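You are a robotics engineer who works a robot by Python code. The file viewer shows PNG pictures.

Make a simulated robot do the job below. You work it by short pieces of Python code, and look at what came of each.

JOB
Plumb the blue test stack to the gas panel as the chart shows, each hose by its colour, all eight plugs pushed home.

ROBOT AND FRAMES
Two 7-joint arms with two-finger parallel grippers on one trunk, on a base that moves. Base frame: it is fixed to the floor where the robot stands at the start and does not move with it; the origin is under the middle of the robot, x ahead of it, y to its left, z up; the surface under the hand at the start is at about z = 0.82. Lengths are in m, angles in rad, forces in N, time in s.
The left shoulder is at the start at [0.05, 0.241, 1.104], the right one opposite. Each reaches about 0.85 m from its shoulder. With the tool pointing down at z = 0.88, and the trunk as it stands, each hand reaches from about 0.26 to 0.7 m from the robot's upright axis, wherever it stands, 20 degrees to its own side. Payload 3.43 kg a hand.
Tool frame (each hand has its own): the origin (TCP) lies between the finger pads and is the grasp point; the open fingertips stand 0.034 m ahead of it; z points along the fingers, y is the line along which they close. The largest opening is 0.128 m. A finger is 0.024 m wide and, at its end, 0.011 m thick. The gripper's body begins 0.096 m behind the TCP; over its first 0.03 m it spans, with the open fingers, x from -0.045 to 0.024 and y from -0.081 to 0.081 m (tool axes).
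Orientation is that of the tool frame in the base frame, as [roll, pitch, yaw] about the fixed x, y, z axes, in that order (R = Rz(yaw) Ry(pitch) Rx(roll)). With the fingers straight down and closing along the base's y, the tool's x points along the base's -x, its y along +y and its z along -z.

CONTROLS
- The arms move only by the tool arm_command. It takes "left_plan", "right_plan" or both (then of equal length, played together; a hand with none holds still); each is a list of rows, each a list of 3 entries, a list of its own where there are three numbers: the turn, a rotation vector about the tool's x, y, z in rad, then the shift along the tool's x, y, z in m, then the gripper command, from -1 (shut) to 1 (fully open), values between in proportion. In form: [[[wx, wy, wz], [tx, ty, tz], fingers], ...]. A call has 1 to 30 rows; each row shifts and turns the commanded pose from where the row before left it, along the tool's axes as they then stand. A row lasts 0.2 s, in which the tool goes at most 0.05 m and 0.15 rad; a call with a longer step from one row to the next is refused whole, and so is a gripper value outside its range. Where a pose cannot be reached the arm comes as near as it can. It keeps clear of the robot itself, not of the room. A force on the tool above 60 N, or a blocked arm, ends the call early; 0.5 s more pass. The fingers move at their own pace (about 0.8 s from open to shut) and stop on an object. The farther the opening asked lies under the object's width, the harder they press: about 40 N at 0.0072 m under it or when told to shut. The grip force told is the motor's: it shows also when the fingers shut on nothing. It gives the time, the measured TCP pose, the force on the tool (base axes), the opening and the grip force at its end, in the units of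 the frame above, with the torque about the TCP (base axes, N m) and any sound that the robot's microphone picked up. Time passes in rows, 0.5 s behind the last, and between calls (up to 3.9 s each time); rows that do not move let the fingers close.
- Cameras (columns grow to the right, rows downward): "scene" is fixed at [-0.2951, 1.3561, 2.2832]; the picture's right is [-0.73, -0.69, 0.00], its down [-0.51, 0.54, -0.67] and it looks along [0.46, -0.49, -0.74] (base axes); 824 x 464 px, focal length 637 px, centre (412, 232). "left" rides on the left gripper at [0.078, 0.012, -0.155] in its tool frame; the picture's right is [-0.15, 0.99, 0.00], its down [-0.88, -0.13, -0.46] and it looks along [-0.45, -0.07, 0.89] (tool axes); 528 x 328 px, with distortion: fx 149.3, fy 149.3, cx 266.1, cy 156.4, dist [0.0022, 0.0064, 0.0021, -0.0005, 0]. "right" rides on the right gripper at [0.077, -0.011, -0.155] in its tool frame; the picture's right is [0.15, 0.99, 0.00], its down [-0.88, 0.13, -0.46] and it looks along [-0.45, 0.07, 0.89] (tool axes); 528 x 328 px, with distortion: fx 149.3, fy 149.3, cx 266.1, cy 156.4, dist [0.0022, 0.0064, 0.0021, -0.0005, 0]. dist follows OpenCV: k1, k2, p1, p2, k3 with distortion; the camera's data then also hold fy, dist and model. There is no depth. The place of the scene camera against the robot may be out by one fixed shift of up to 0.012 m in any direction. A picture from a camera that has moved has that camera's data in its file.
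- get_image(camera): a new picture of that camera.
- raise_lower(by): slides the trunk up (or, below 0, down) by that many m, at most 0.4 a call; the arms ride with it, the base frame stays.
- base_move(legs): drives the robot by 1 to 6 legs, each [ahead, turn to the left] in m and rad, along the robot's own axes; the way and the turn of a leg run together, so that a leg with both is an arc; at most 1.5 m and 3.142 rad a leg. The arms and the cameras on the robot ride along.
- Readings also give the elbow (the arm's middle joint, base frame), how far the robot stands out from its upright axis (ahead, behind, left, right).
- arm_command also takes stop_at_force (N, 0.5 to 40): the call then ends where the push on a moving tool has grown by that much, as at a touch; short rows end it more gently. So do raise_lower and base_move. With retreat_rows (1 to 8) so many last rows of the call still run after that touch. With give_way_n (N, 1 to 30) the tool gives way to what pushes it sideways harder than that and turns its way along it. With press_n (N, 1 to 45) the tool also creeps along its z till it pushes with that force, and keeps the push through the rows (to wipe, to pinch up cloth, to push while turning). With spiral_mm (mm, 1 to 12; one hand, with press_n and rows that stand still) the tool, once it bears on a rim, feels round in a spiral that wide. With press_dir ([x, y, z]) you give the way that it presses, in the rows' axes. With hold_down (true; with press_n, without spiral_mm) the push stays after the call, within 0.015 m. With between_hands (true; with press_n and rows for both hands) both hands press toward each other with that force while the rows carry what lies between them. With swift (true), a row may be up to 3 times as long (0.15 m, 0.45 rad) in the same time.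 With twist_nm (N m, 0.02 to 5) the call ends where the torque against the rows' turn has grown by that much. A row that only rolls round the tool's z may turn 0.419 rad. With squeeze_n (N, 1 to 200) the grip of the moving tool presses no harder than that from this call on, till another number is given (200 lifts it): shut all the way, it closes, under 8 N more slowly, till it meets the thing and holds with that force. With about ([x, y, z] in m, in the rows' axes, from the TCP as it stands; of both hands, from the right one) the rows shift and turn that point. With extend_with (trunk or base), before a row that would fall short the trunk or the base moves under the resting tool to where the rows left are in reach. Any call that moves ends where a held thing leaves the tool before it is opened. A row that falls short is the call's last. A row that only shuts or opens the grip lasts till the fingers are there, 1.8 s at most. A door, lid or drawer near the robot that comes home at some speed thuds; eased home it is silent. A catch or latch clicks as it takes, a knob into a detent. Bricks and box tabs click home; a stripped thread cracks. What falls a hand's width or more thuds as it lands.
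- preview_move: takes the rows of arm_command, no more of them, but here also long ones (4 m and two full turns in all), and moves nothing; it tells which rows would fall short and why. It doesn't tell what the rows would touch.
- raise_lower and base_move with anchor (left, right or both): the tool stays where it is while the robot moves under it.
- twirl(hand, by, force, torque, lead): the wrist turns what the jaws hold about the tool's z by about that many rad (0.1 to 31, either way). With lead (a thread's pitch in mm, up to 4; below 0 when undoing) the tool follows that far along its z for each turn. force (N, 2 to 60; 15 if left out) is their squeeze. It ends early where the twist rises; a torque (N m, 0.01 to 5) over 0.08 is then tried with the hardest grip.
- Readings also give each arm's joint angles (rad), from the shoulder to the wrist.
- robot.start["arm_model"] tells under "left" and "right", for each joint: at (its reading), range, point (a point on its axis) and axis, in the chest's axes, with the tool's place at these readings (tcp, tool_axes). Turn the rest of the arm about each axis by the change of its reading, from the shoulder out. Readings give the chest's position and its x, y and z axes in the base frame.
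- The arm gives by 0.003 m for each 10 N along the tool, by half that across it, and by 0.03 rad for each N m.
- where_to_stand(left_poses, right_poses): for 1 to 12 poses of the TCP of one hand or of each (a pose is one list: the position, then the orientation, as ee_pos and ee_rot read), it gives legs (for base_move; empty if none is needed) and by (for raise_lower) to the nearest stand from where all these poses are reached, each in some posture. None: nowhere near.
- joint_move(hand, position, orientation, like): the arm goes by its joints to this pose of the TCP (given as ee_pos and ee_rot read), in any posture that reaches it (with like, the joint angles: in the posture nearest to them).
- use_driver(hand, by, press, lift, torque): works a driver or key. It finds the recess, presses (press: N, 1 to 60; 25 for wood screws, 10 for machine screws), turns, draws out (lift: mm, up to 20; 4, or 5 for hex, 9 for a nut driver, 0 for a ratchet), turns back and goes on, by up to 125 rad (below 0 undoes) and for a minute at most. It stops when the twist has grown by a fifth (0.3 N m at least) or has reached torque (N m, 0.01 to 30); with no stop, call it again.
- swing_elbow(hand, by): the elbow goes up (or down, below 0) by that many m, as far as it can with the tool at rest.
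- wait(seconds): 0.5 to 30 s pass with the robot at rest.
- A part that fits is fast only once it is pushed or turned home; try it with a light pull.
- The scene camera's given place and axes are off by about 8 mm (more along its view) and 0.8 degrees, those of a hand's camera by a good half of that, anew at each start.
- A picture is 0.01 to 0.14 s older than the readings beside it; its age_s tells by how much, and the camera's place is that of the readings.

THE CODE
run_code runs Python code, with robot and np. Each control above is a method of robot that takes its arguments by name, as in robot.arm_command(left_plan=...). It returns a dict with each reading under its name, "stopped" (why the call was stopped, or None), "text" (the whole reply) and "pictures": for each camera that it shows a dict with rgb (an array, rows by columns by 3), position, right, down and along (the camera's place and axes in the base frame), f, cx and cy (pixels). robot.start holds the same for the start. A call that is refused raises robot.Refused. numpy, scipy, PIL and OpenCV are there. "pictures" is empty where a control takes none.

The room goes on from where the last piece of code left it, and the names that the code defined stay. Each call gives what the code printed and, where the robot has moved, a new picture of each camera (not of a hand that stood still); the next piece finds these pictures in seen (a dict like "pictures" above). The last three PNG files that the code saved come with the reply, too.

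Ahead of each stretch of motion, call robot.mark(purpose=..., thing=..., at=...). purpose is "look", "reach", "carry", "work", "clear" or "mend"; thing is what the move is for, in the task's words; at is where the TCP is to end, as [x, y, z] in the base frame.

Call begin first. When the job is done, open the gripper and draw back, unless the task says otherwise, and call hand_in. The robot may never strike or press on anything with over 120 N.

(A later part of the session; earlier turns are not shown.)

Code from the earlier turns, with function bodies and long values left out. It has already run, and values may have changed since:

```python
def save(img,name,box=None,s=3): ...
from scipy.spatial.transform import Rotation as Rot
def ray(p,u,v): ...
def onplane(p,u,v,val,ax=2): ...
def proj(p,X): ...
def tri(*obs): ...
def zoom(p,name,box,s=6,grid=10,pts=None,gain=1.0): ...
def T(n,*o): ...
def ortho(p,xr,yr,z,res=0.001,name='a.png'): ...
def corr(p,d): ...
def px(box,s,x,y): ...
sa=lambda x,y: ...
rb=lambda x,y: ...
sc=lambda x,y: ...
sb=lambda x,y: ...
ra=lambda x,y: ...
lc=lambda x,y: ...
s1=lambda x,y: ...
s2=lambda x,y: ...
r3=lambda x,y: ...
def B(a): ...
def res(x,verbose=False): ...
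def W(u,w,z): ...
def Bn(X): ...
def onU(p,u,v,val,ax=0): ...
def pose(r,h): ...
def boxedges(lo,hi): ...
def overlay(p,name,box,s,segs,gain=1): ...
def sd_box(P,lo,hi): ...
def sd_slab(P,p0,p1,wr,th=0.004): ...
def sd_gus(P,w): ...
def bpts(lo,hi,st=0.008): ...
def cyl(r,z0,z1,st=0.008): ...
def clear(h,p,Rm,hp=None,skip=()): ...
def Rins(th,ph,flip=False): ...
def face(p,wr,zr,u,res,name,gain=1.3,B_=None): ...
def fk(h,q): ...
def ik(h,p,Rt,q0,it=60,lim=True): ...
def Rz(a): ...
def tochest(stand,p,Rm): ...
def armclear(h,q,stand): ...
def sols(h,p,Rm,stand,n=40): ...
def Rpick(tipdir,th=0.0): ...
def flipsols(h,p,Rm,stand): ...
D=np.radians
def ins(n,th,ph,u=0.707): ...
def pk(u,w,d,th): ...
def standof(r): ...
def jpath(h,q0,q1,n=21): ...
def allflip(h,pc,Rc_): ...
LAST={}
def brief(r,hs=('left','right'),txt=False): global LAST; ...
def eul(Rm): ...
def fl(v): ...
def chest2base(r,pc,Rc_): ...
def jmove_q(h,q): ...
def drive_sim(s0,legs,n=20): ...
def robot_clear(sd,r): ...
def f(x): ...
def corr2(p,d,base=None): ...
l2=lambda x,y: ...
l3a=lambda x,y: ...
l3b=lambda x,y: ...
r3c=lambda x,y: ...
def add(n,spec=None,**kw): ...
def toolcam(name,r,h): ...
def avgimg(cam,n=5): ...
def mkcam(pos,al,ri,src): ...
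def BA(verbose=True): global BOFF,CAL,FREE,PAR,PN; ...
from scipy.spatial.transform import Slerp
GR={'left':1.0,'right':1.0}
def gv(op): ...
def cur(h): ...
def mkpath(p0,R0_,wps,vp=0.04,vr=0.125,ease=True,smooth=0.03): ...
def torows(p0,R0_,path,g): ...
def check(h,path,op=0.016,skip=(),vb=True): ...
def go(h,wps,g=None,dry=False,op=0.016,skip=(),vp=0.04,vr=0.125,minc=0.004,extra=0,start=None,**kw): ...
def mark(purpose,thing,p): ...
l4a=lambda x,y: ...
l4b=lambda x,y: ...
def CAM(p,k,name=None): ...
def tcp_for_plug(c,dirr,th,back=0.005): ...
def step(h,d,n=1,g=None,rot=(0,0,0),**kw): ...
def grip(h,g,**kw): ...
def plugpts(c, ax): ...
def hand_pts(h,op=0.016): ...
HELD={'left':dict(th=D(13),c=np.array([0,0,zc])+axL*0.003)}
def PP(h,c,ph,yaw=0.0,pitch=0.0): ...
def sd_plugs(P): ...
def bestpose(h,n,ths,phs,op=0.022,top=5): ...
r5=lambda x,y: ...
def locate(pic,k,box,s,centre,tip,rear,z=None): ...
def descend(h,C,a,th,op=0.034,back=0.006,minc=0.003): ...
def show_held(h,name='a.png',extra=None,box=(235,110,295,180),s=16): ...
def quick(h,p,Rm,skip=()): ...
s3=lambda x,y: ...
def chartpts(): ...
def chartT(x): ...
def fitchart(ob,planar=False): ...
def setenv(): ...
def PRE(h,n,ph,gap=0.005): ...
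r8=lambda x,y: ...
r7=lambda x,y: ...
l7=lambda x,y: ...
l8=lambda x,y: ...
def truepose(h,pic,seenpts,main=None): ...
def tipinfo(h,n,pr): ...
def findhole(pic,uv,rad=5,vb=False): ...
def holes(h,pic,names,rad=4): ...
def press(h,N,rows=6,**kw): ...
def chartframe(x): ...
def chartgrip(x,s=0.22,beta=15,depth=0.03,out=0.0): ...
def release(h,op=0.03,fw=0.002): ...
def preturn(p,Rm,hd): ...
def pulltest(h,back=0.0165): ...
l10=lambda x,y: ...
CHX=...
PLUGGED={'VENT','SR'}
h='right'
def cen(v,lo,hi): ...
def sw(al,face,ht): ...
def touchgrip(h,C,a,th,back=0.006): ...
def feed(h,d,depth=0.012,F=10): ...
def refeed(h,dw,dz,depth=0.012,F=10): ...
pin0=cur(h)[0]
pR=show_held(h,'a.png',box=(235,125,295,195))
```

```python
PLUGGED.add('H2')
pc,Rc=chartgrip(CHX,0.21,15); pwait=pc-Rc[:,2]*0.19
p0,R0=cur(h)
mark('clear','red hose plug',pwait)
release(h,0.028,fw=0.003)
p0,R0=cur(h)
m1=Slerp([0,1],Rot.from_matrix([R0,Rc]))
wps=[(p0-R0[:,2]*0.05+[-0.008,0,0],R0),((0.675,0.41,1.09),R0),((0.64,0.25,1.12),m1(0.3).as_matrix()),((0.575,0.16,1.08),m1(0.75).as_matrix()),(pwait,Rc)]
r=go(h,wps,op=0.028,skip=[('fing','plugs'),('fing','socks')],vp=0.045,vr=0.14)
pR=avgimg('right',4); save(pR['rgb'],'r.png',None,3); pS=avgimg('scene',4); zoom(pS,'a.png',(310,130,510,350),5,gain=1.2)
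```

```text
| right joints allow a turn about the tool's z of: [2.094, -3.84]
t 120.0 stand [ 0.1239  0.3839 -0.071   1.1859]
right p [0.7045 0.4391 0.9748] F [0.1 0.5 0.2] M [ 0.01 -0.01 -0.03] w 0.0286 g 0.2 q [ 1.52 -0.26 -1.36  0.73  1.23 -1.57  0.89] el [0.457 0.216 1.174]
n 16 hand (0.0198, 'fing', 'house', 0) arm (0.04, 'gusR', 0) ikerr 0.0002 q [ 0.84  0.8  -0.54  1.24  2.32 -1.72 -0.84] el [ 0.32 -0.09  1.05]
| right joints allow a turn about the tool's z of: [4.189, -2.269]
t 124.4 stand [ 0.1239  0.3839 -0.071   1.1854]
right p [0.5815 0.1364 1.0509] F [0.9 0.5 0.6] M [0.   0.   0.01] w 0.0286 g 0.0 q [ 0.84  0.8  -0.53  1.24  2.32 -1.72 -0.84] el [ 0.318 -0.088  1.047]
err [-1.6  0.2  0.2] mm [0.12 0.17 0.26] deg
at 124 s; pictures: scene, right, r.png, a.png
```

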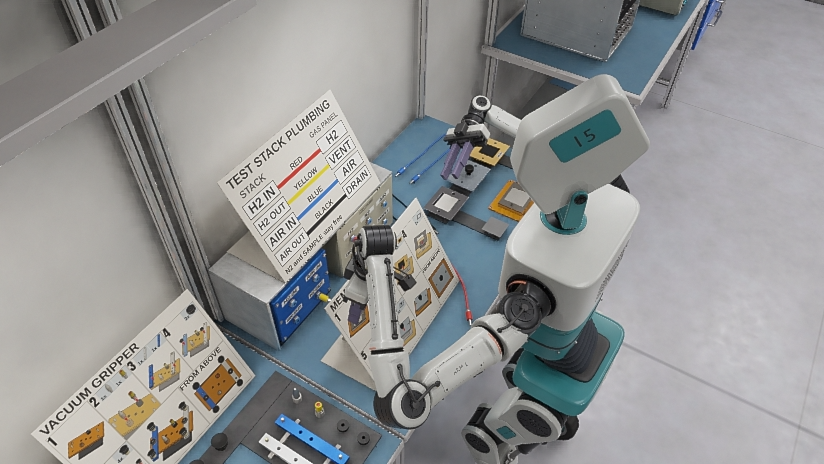

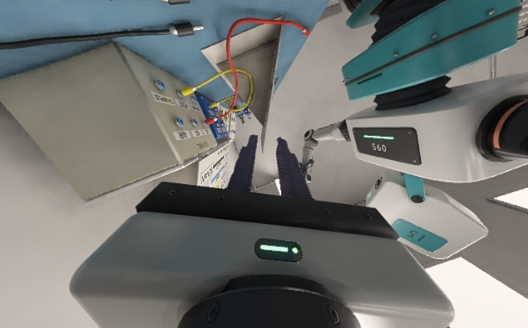

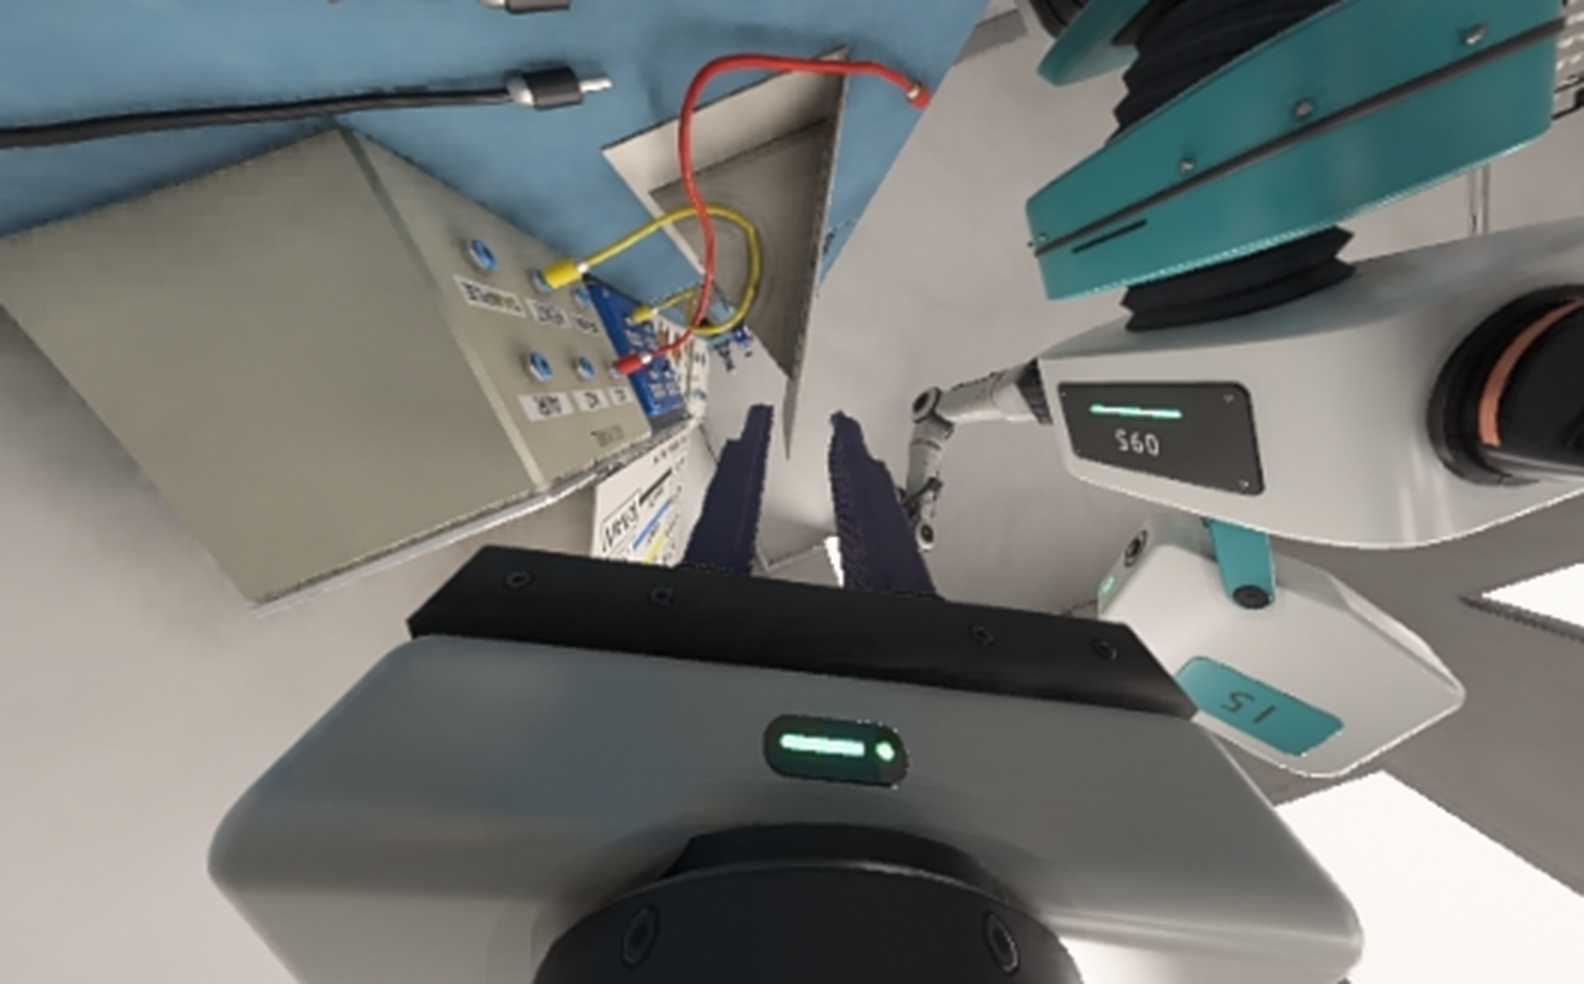

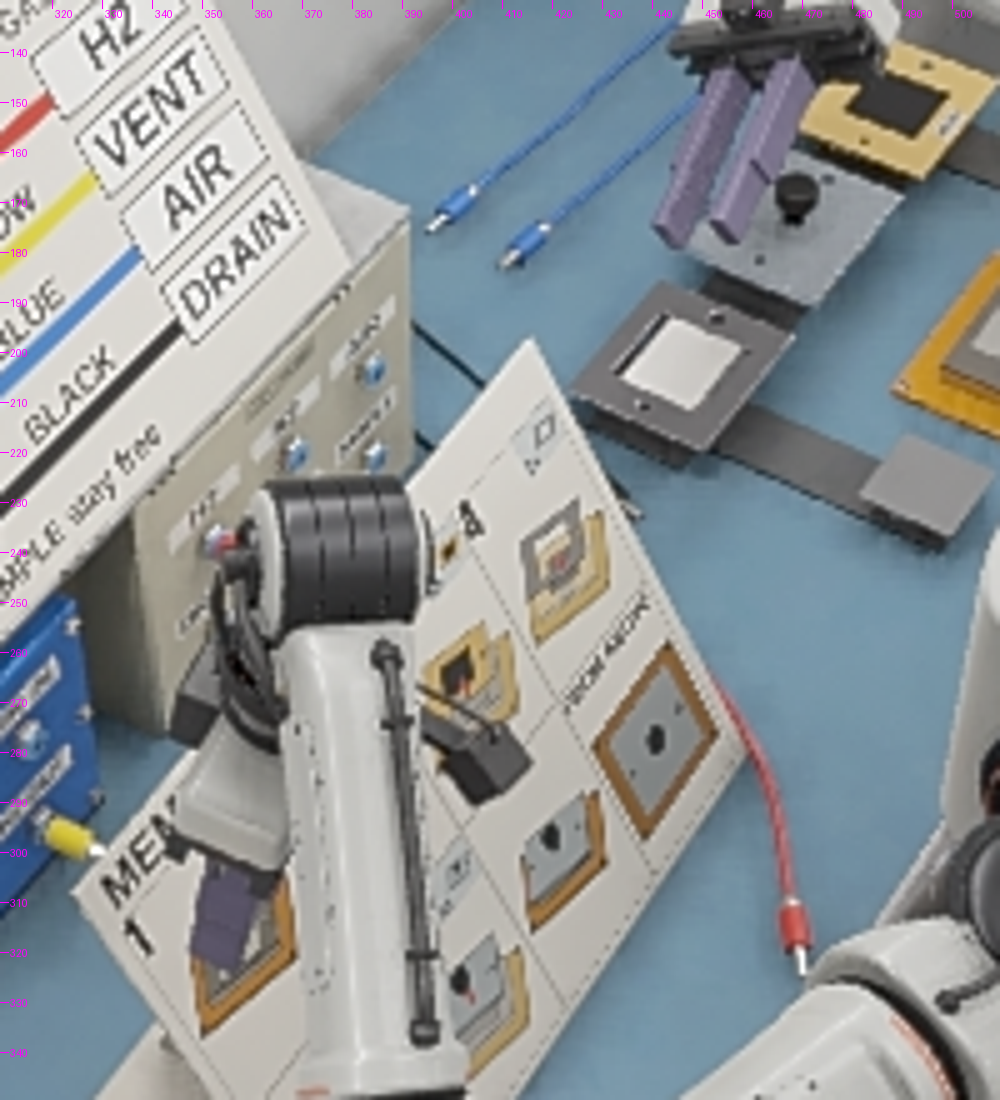

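```python
zoom(pR,'a.png',(190,50,280,135),11,gain=1.6)
bx=(310,130,510,350)
C2,a2=locate(pS,'S',bx,5,(795,927),(803,975),(791,901))
h='left'
for thd in (8,12,16,20): bestpose(h,'H2IN',[thd],[0,10,20,30,40,50,60],op=0.026,top=3)
bestpose('right','DRAIN',[10,13,16,19,22],[-45,-50,-55,-60,-65],op=0.022)
bestpose('left','SL',[12,16,20,24],[40,50,60,70],op=0.022)
```

```text
centre [0.3647 0.4238 0.8269] dir 124.77257719152539 tip-centre 0.03173610945123943 centre-rear 0.01750533004441785
H2IN [(0.0166, 8, 20, 'cam', 'chart'), (0.0162, 8, 10, 'body', 'pchart'), (0.0161, 8, 0, 'body', 'pchart')]
H2IN [(0.0222, 12, 60, 'body', 'house'), (0.0173, 12, 30, 'body', 'house'), (0.0163, 12, 0, 'cam', 'chart')]
H2IN [(0.0267, 16, 60, 'body', 'house'), (0.0207, 16, 30, 'body', 'house'), (0.017, 16, 50, 'body', 'house')]
H2IN [(0.0317, 20, 60, 'body', 'house'), (0.024, 20, 50, 'body', 'house'), (0.0226, 20, 40, 'body', 'chart')]
DRAIN [(0.0093, 16, -55, 'fing', 'plugs'), (0.0082, 13, -50, 'body', 'house'), (0.0082, 13, -55, 'body', 'house'), (0.0057, 19, -55, 'cam', 'chart'), (0.0047, 16, -50, 'cam', 'chart')]
SL [(0.0289, 24, 40, 'fing', 'table'), (0.0234, 24, 50, 'body', 'vparts'), (0.0214, 20, 50, 'body', 'house'), (0.0195, 20, 40, 'body', 'house'), (0.0132, 16, 50, 'body', 'house')]
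at 124 s; pictures: a.png
```

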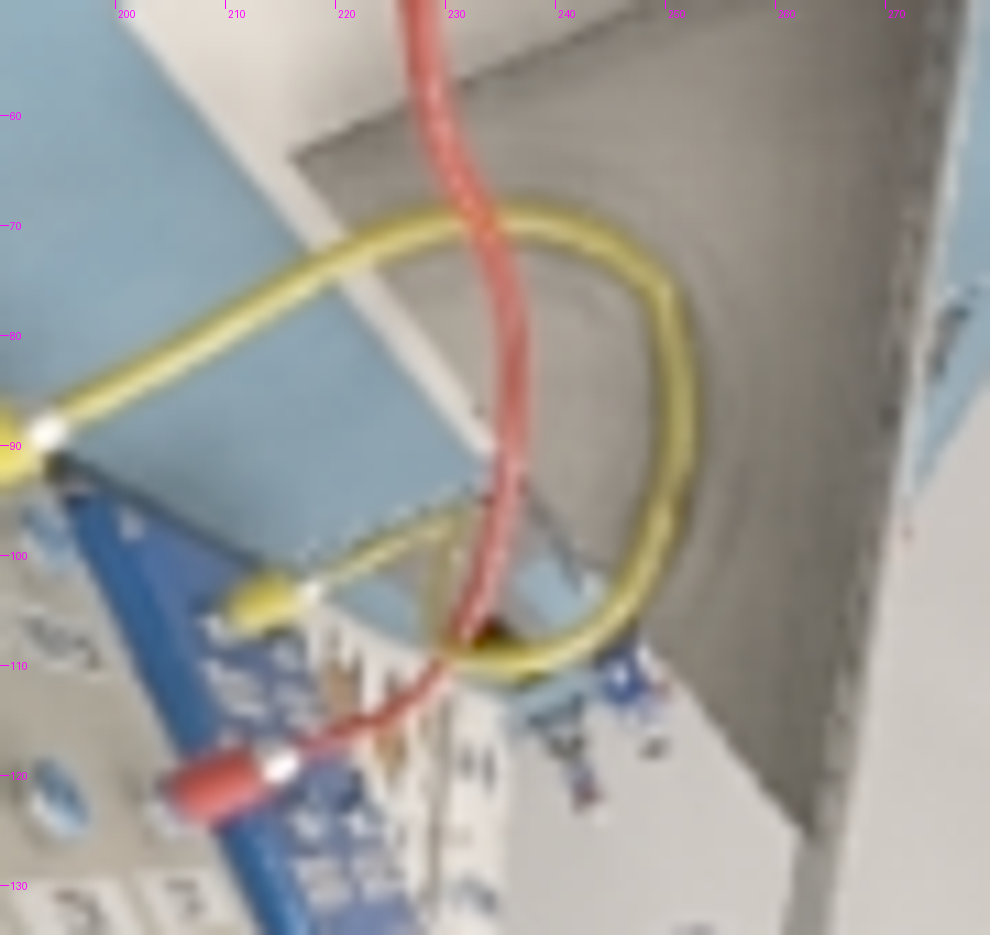

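```python
h='left'; th=D(15)
pp,Rp=tcp_for_plug(C2,D(125),th,0.006)
def RP(dirdeg,thd): return Rpick(D(dirdeg),D(thd))
wps=[((0.46,0.66,1.12),RP(-70,5)),((0.41,0.52,1.04),RP(-160,10)),(pp+[0,0,0.06],Rp)]
go(h,wps,g=gv(0.034),op=0.034,dry=True,vp=0.045,vr=0.145)
def simq(h,wps,q=None,start=None,op=0.016,skip=(),sd=None,vb=True):
    sd=sd or standof(LAST); q=np.array(LAST[h+'_joint angles']) if q is None else q; p0,R0_=start or cur(h); hp=hand_pts(h,op)
    for w in wps:
        mc=(9,);ma=(9,);me=0
        for p,Rm in mkpath(p0,R0_,[w],ease=False):
            q,e=ik(h,*tochest(sd,p,Rm),q); me=max(me,e); c=clear(h,p,Rm,hp,skip)[0]; a,el=armclear(h,q,sd); mc=min(mc,(round(c[0],3),c[1],c[2])); ma=min(ma,(round(a[0],3),a[1]))
        if vb: print(np.round(w[0],3),'hand',mc,'arm',ma,'err',round(me,4),'q',np.round(q,2),'el',np.round(el,2))
        p0,R0_=np.array(w[0],float),w[1]
    return q
ax=np.array([-np.cos(th),0,np.sin(th)]); HELD[h]=dict(th=th,c=np.array([0,0,0.029])+ax*0.006)
carry=[PP(h,(0.37,0.40,0.88),0,130),PP(h,(0.40,0.30,0.97),0,185),PP(h,(0.50,0.25,1.06),0,255),PP(h,(0.64,0.28,1.10),0,320,-15),PP(h,(0.70,0.40,1.10),0,360,-15),PP(h,(0.70,0.58,1.07),10,360,-10),PP(h,(0.69,0.70,1.02),25,360,-5),PRE(h,'H2IN',30,0.009),PRE(h,'H2IN',30,-0.018)]
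q=simq(h,wps+[(pp,Rp)]+carry,skip=[('fing','table'),('fing','socks'),('fing','house')])
```

```text
n 31 hand (0.06, 'fing', 'table', 30) arm (0.062, 'chart', 30) ikerr 0.0002 q [ 1.35  0.23 -1.53  2.1   1.59 -1.81 -2.14] el [0.49 0.65 1.12]
NOT RUN: every row is in reach
[0.46 0.66 1.12] hand (0.083, 'fing', 'chart') arm (0.216, 'gusL') err 0.0 q [ 1.77  1.28 -1.14  2.18  2.02 -1.94 -0.13] el [0.31 0.91 1.21]
[0.41 0.52 1.04] hand (0.1, 'fing', 'chart') arm (0.152, 'chart') err 0.0 q [ 1.54  0.83 -1.19  2.3   1.97 -1.79 -1.18] el [0.43 0.82 1.19]
[0.372 0.413 0.915] hand (0.079, 'fing', 'chart') arm (0.06, 'chart') err 0.0 q [ 1.33  0.23 -1.52  2.09  1.59 -1.83 -2.14] el [0.49 0.65 1.11]
[0.372 0.413 0.855] hand (0.05, 'fing', 'gusR') arm (0.054, 'chart') err 0.0 q [ 1.24  0.24 -1.64  2.04  1.43 -1.74 -2.19] el [0.48 0.65 1.08]
[0.379 0.39  0.908] hand (0.06, 'fing', 'gusR') arm (0.055, 'chart') err 0.0 q [ 1.31  0.17 -1.52  2.    1.57 -1.82 -2.09] el [0.49 0.63 1.11]
[0.413 0.301 0.998] hand (0.06, 'cam', 'chart') arm (0.059, 'chart') err 0.0 q [ 1.43  0.05 -1.31  1.73  1.73 -1.77 -1.27] el [0.5  0.6  1.15]
[0.503 0.263 1.088] hand (0.06, 'cam', 'chart') arm (0.075, 'chart') err 0.0 q [ 1.63  0.07 -1.22  1.55  1.7  -1.67 -0.24] el [0.5  0.6  1.21]
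[0.624 0.293 1.124] hand (0.028, 'fing', 'chart') arm (0.108, 'gusL') err 0.0 q [ 1.69  0.23 -1.26  1.62  1.34 -1.52  0.76] el [0.5  0.65 1.23]
[0.68  0.4   1.124] hand (0.039, 'fing', 'chart') arm (0.11, 'gusR') err 0.0 q [ 1.74  0.32 -1.33  1.6   1.23 -1.73  1.27] el [0.49 0.68 1.24]
[0.682 0.585 1.095] hand (0.041, 'fing', 'pchart') arm (0.083, 'gusL') err 0.0 q [ 1.58  0.93 -1.19  1.8   1.41 -1.55  0.93] el [0.41 0.84 1.19]
[0.674 0.712 1.044] hand (0.036, 'fing', 'pchart') arm (0.069, 'gusL') err 0.0 q [ 1.35  1.27 -1.11  1.62  1.77 -1.33  0.44] el [0.32 0.9  1.17]
[0.682 0.715 0.97 ] hand (0.028, 'body', 'chart') arm (0.077, 'chart') err 0.0 q [ 1.21  1.23 -1.15  1.48  1.87 -1.23  0.31] el [0.33 0.9  1.15]
[0.709 0.715 0.97 ] hand (0.021, 'body', 'house') arm (0.08, 'chart') err 0.0 q [ 1.24  1.13 -1.15  1.34  1.85 -1.27  0.27] el [0.35 0.88 1.15]
at 124 s; pictures: scene
```

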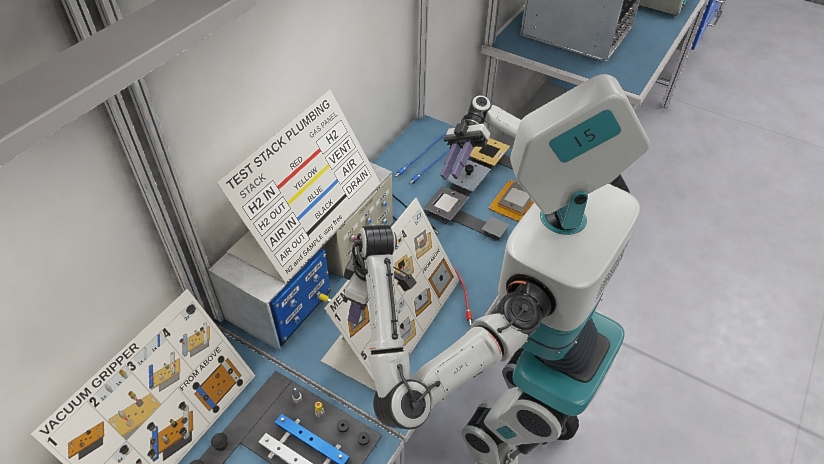

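```python
mark('reach','second red hose plug',pp+[0,0,0.06])
r=go(h,wps,g=gv(0.034),op=0.034,vp=0.048,vr=0.149)
pL=avgimg('left',5); zoom(pL,'a.png',(235,100,295,170),14,gain=1.2)
```

```text
n 30 hand (0.06, 'fing', 'table', 29) arm (0.061, 'chart', 29) ikerr 0.0001 q [ 1.34  0.23 -1.53  2.1   1.59 -1.81 -2.14] el [0.49 0.65 1.12]
| left joints allow a turn about the tool's z of: [0.873, -5.585]
t 131.5 stand [ 0.1239  0.3839 -0.071   1.1859]
left p [0.3721 0.4126 0.9136] F [ 0.4 -0.2 -0.4] M [-0.03  0.02  0.01] w 0.0345 g 0.2 q [ 1.4   0.22 -1.59  2.09  1.62 -1.75 -2.13] el [0.499 0.649 1.135]
err [-0.3 -0.1 -1.3] mm [ 0.3  -0.1   0.04] deg
at 132 s; pictures: scene, left, a.png
```

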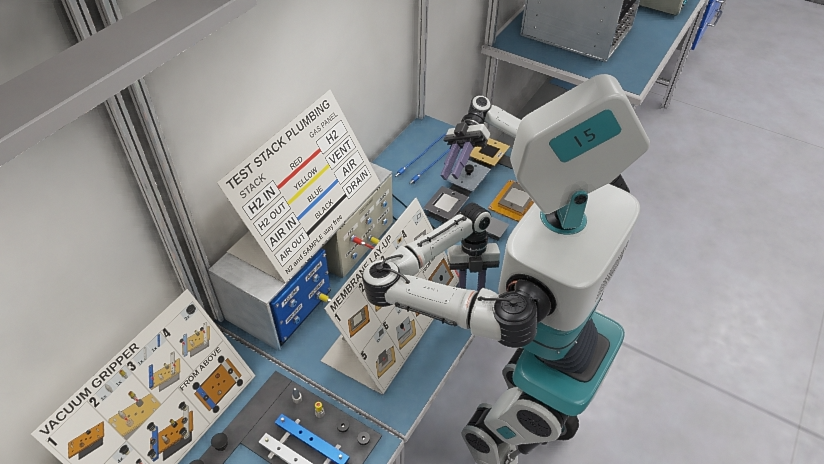

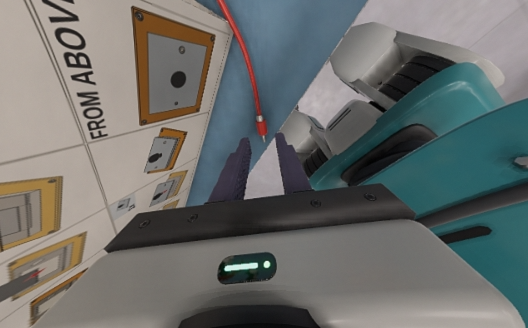

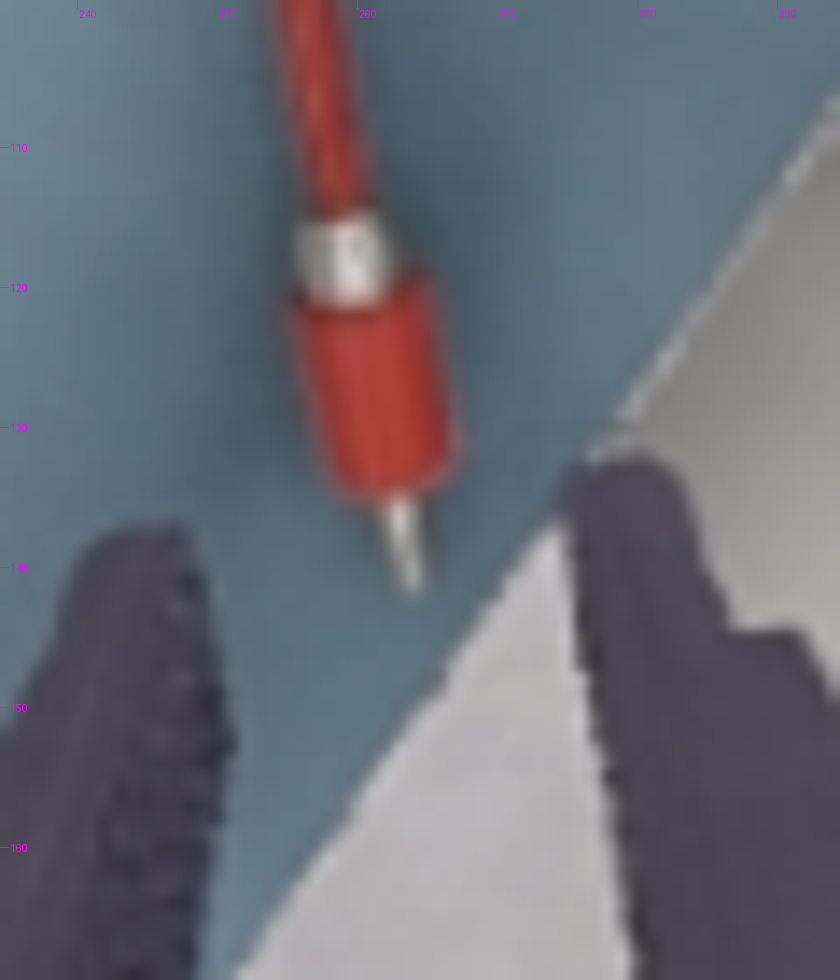

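```python
C2,a2=locate(pL,'L',(235,100,295,170),14,(374,378),(414,585),(338,215))
r=descend(h,C2,a2,th)
r=grip(h,-1)
pL=show_held(h)
```

```text
centre [0.3627 0.4265 0.8269] dir 125.99696121862885 tip-centre 0.030751161050125198 centre-rear 0.02116462072716152
n 4 hand (0.0512, 'fing', 'chart', 3) arm (0.059, 'chart', 3) ikerr 0.0001 q [ 1.32  0.24 -1.69  2.06  1.48 -1.68 -2.16] el [0.49 0.65 1.11]
| left joints allow a turn about the tool's z of: [0.698, -5.236]
t 132.7 stand [ 0.1239  0.3839 -0.071   1.1854]
left p [0.3711 0.4153 0.8612] F [ 0.3  1.1 -0.1] M [0.   0.02 0.03] w 0.0345 g 0.2 q [ 1.33  0.24 -1.7   2.07  1.49 -1.66 -2.16] el [0.49  0.655 1.111]
err [ 0.5 -0.3  0.3] mm [-0.31 -0.04 -0.16] deg
STOPPED: stopped in row 3 (left hand): the force on the tool changed by as much as was asked; the commanded pose now lies on the row's line, as far along as the tool got
| left joints allow a turn about the tool's z of: [0.698, -5.236]
| stopped in row 3 (left hand): the force on the tool changed by as much as was asked; the commanded pose now lies on the row's line, as far along as the tool got
t 133.9 stand [ 0.1238  0.3838 -0.071   1.1854]
left p [0.3701 0.4161 0.8562] F [-0.5 -0.1  1.3] M [ 0.01 -0.02 -0.03] w 0.0345 g 0.0 q [ 1.32  0.24 -1.71  2.06  1.48 -1.66 -2.16] el [0.49  0.653 1.109]
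dz [-0.0006  0.0005  0.0013]
| left joints allow a turn about the tool's z of: [0.698, -5.236]
t 134.6 stand [ 0.1239  0.3839 -0.071   1.1854]
left p [0.3701 0.4162 0.8562] F [-0.3  0.2  0.6] M [-0.01 -0.01  0.  ] w 0.0141 g 40.3 q [ 1.32  0.24 -1.71  2.06  1.48 -1.66 -2.16] el [0.49  0.653 1.109]
at 135 s; pictures: scene, left, a.png
```

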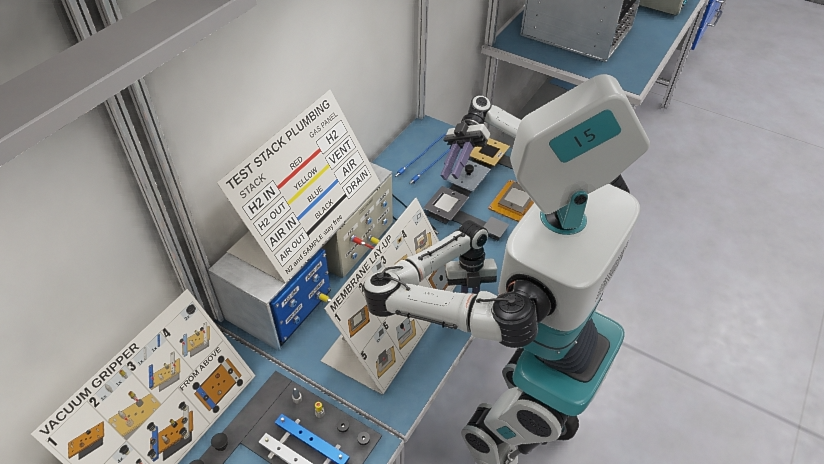

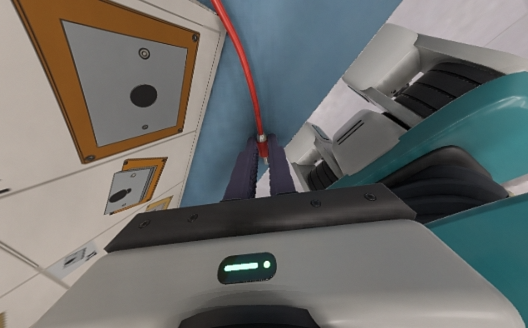

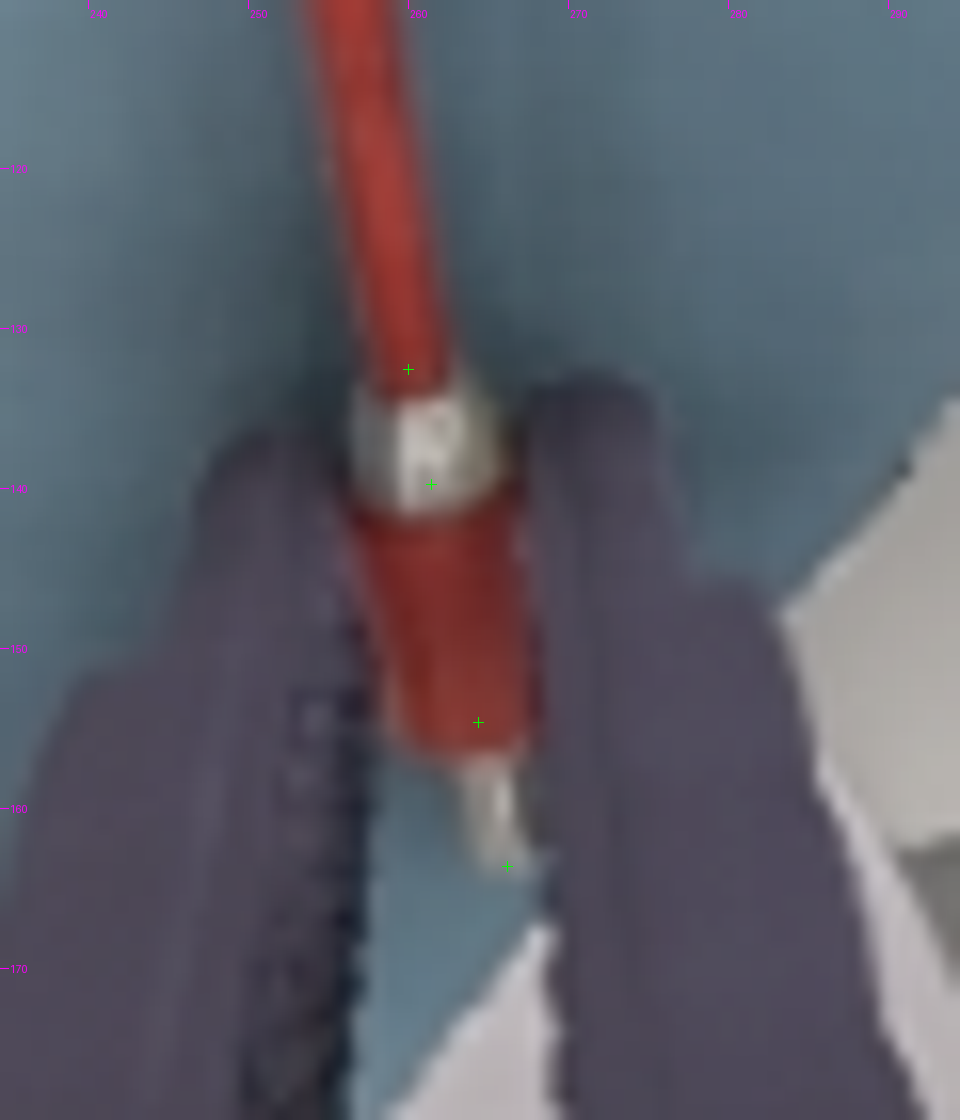

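```python
HELD[h]['c']=HELD[h]['c']+np.array([0.0002,0,0.0012])
st1=[PP(h,(0.36,0.41,0.88),0,130),PP(h,(0.38,0.30,0.98),0,180,-5),PP(h,(0.47,0.25,1.10),0,245,-15),PP(h,(0.62,0.26,1.17),0,310,-28),PP(h,(0.72,0.38,1.18),0,350,-32),PP(h,(0.73,0.50,1.16),0,365,-30)]
st2=[PP(h,(0.715,0.62,1.09),12,365,-20),PP(h,(0.69,0.70,1.02),25,360,-7),PRE(h,'H2IN',30,0.009)]
q=simq(h,st1+st2,skip=[('fing','table'),('fing','socks')])
go(h,st1,skip=[('fing','table')],dry=True,vp=0.04,vr=0.145)
```

```text
[0.369 0.4   0.909] hand (0.066, 'fing', 'chart') arm (0.062, 'chart') err 0.0 q [ 1.39  0.2  -1.59  2.06  1.62 -1.73 -2.06] el [0.5  0.64 1.13]
[0.396 0.3   1.008] hand (0.069, 'cam', 'chart') arm (0.066, 'chart') err 0.0 q [ 1.52  0.05 -1.38  1.7   1.89 -1.7  -1.37] el [0.5  0.59 1.17]
[0.479 0.269 1.125] hand (0.064, 'cam', 'chart') arm (0.089, 'chart') err 0.0 q [ 1.68  0.24 -1.24  1.66  1.95 -1.45 -0.45] el [0.5  0.66 1.23]
[0.603 0.28  1.189] hand (0.074, 'fing', 'chart') arm (0.116, 'gusL') err 0.0 q [ 1.89  0.36 -1.37  1.77  1.46 -1.22  0.71] el [0.48 0.69 1.28]
[0.693 0.385 1.198] hand (0.079, 'fing', 'pchart') arm (0.158, 'gusR') err 0.0 q [ 1.99  0.4  -1.51  1.72  1.21 -1.45  1.25] el [0.46 0.7  1.31]
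[0.704 0.498 1.178] hand (0.062, 'fing', 'pchart') arm (0.153, 'gusR') err 0.0 q [ 1.99  0.61 -1.56  1.82  1.2  -1.56  1.35] el [0.44 0.76 1.29]
[0.692 0.624 1.112] hand (0.04, 'fing', 'pchart') arm (0.101, 'gusL') err 0.0 q [ 1.84  1.11 -1.52  1.92  1.39 -1.29  1.  ] el [0.36 0.88 1.23]
[0.673 0.712 1.045] hand (0.029, 'fing', 'house') arm (0.092, 'gusL') err 0.0001 q [ 1.68  1.32 -1.52  1.65  1.86 -1.2   0.41] el [0.31 0.91 1.2 ]
[0.681 0.716 0.971] hand (0.027, 'body', 'chart') arm (0.079, 'chart') err 0.0 q [ 1.53  1.25 -1.58  1.48  2.   -1.13  0.26] el [0.33 0.9  1.18]
n 33 hand (0.0616, 'fing', 'pchart', 32) arm (0.061, 'chart', 0) ikerr 0.0 q [ 1.99  0.61 -1.56  1.82  1.19 -1.56  1.35] el [0.44 0.76 1.29]
NOT RUN: every row is in reach
at 135 s; pictures: scene
```

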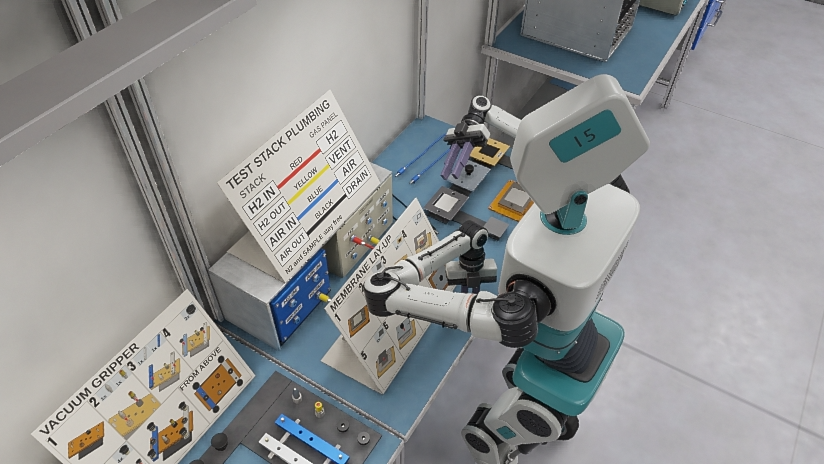

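```python
mark('carry','second red hose plug to stack H2 IN',PRE(h,'H2IN',30,0.009)[0])
r=go(h,st1[:5],skip=[('fing','table')],vp=0.04,vr=0.145)
pR=avgimg('right',4); zoom(pR,'r.png',(130,0,350,200),5,gain=1.4); pS=avgimg('scene',4); zoom(pS,'a.png',(310,130,510,350),5,gain=1.2)
```

```text
n 30 hand (0.0623, 'fing', 'gusR', 0) arm (0.061, 'chart', 0) ikerr 0.0 q [ 1.99  0.4  -1.51  1.72  1.21 -1.45  1.25] el [0.47 0.7  1.3 ]
| left joints allow a turn about the tool's z of: [4.189, -2.094]
t 141.0 stand [ 0.1238  0.3837 -0.071   1.1857]
left p [0.6928 0.3839 1.1978] F [ 0.2 -0.  -0.4] M [-0.03  0.03  0.04] w 0.0141 g 40.2 q [ 1.98  0.4  -1.5   1.73  1.19 -1.48  1.25] el [0.468 0.702 1.303]
err [-0.7 -0.8  0.3] mm [ 0.24 -0.14  0.4 ] deg
at 141 s; pictures: scene, left, r.png, a.png
```

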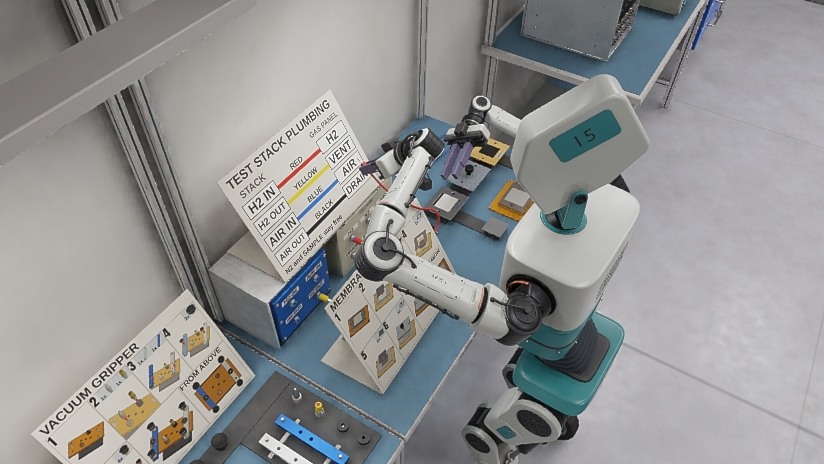

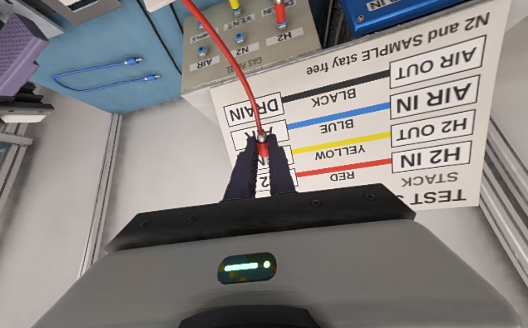

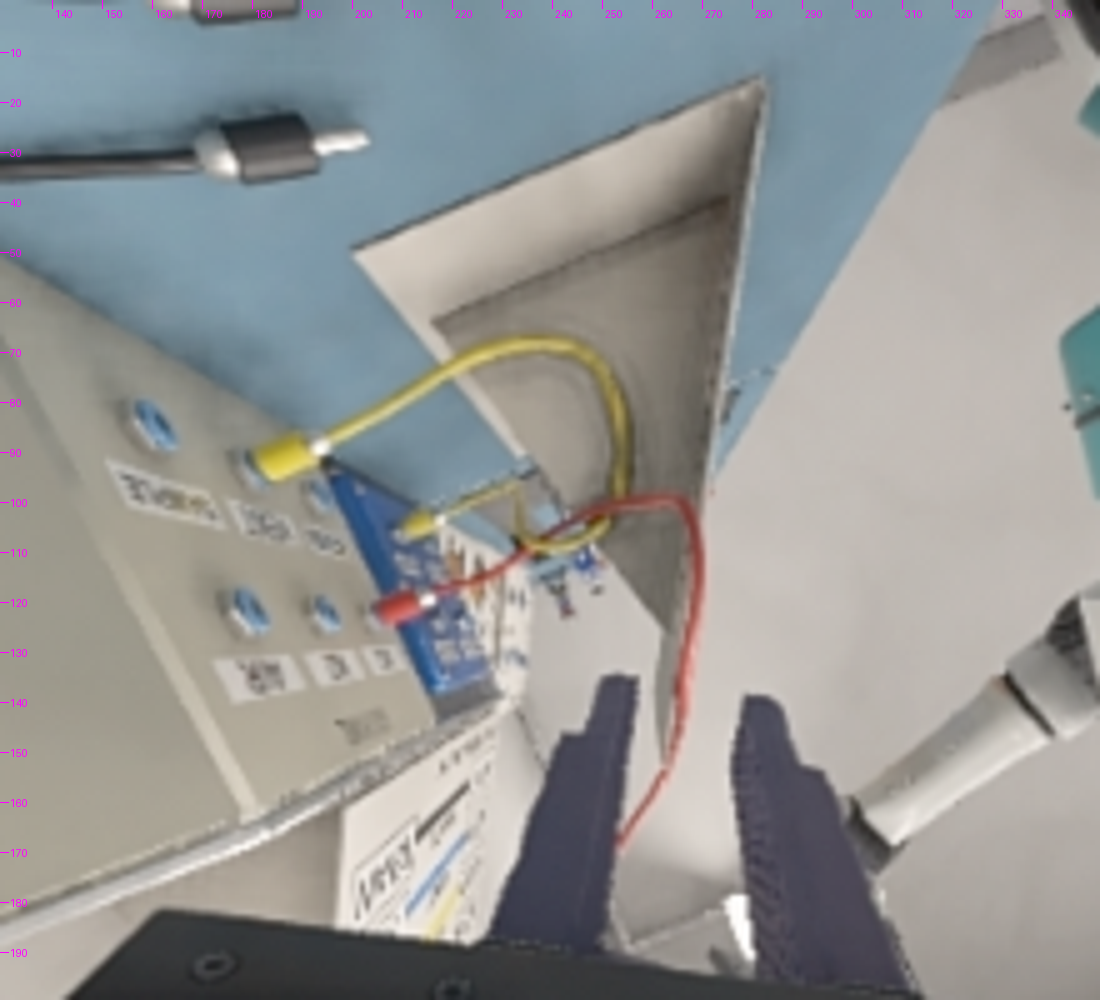

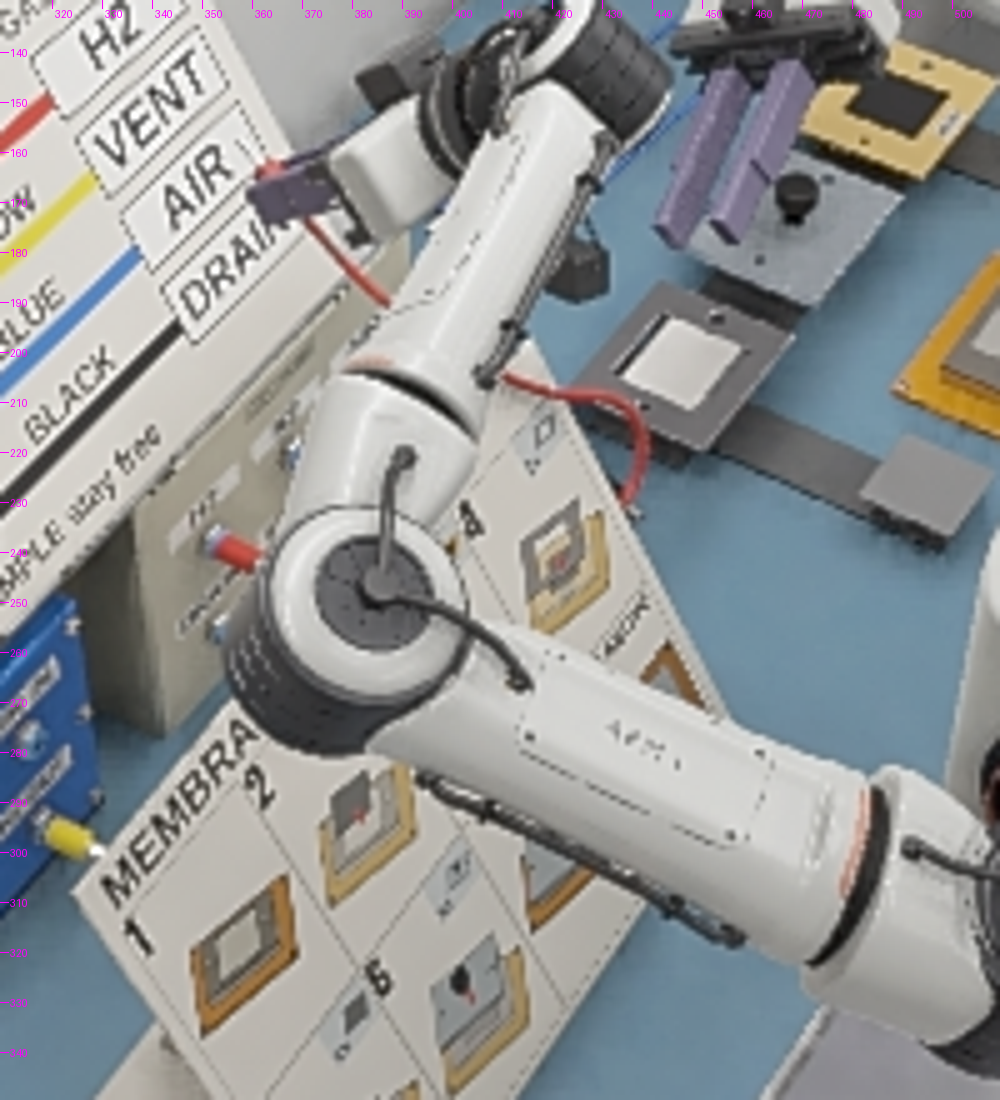

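```python
pL=avgimg('left',5); zoom(pL,'a.png',(40,45,170,105),9,gain=1.3); pic=show_held(h,'c.png')
cS=CAM(pS,'S'); cR=CAM(pR,'R')
for sxy in [(510,378),(600,393),(641,440),(625,500)]:
    o,d=ray(cS,*px((310,130,510,350),5,*sxy)); P=[o+d*(z-o[2])/d[2] for z in (0.9,0.95,1.0,1.05,1.1)]
    print([ (tuple(np.round(Bn(p),3).tolist()),tuple(np.round((proj(cR,p)[0]-[130,0]+.5)*5).tolist())) for p in P])
```

```text
[((0.68, 0.201, 0.9), (170.0, 375.0)), ((0.655, 0.244, 0.95), (381.0, 532.0)), ((0.631, 0.287, 1.0), (521.0, 637.0)), ((0.606, 0.33, 1.05), (622.0, 713.0)), ((0.581, 0.373, 1.1), (698.0, 770.0))]
[((0.627, 0.184, 0.9), (315.0, 277.0)), ((0.604, 0.227, 0.95), (505.0, 469.0)), ((0.581, 0.271, 1.0), (628.0, 593.0)), ((0.559, 0.315, 1.05), (714.0, 680.0)), ((0.536, 0.358, 1.1), (778.0, 745.0))]
[((0.586, 0.205, 0.9), (476.0, 258.0)), ((0.565, 0.248, 0.95), (616.0, 440.0)), ((0.544, 0.291, 1.0), (710.0, 563.0)), ((0.523, 0.334, 1.05), (778.0, 651.0)), ((0.501, 0.377, 1.1), (829.0, 718.0))]
[((0.571, 0.253, 0.9), (547.0, 306.0)), ((0.55, 0.294, 0.95), (654.0, 453.0)), ((0.529, 0.335, 1.0), (730.0, 559.0)), ((0.509, 0.376, 1.05), (788.0, 639.0)), ((0.488, 0.418, 1.1), (833.0, 702.0))]
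at 141 s; pictures: a.png, c.png
```

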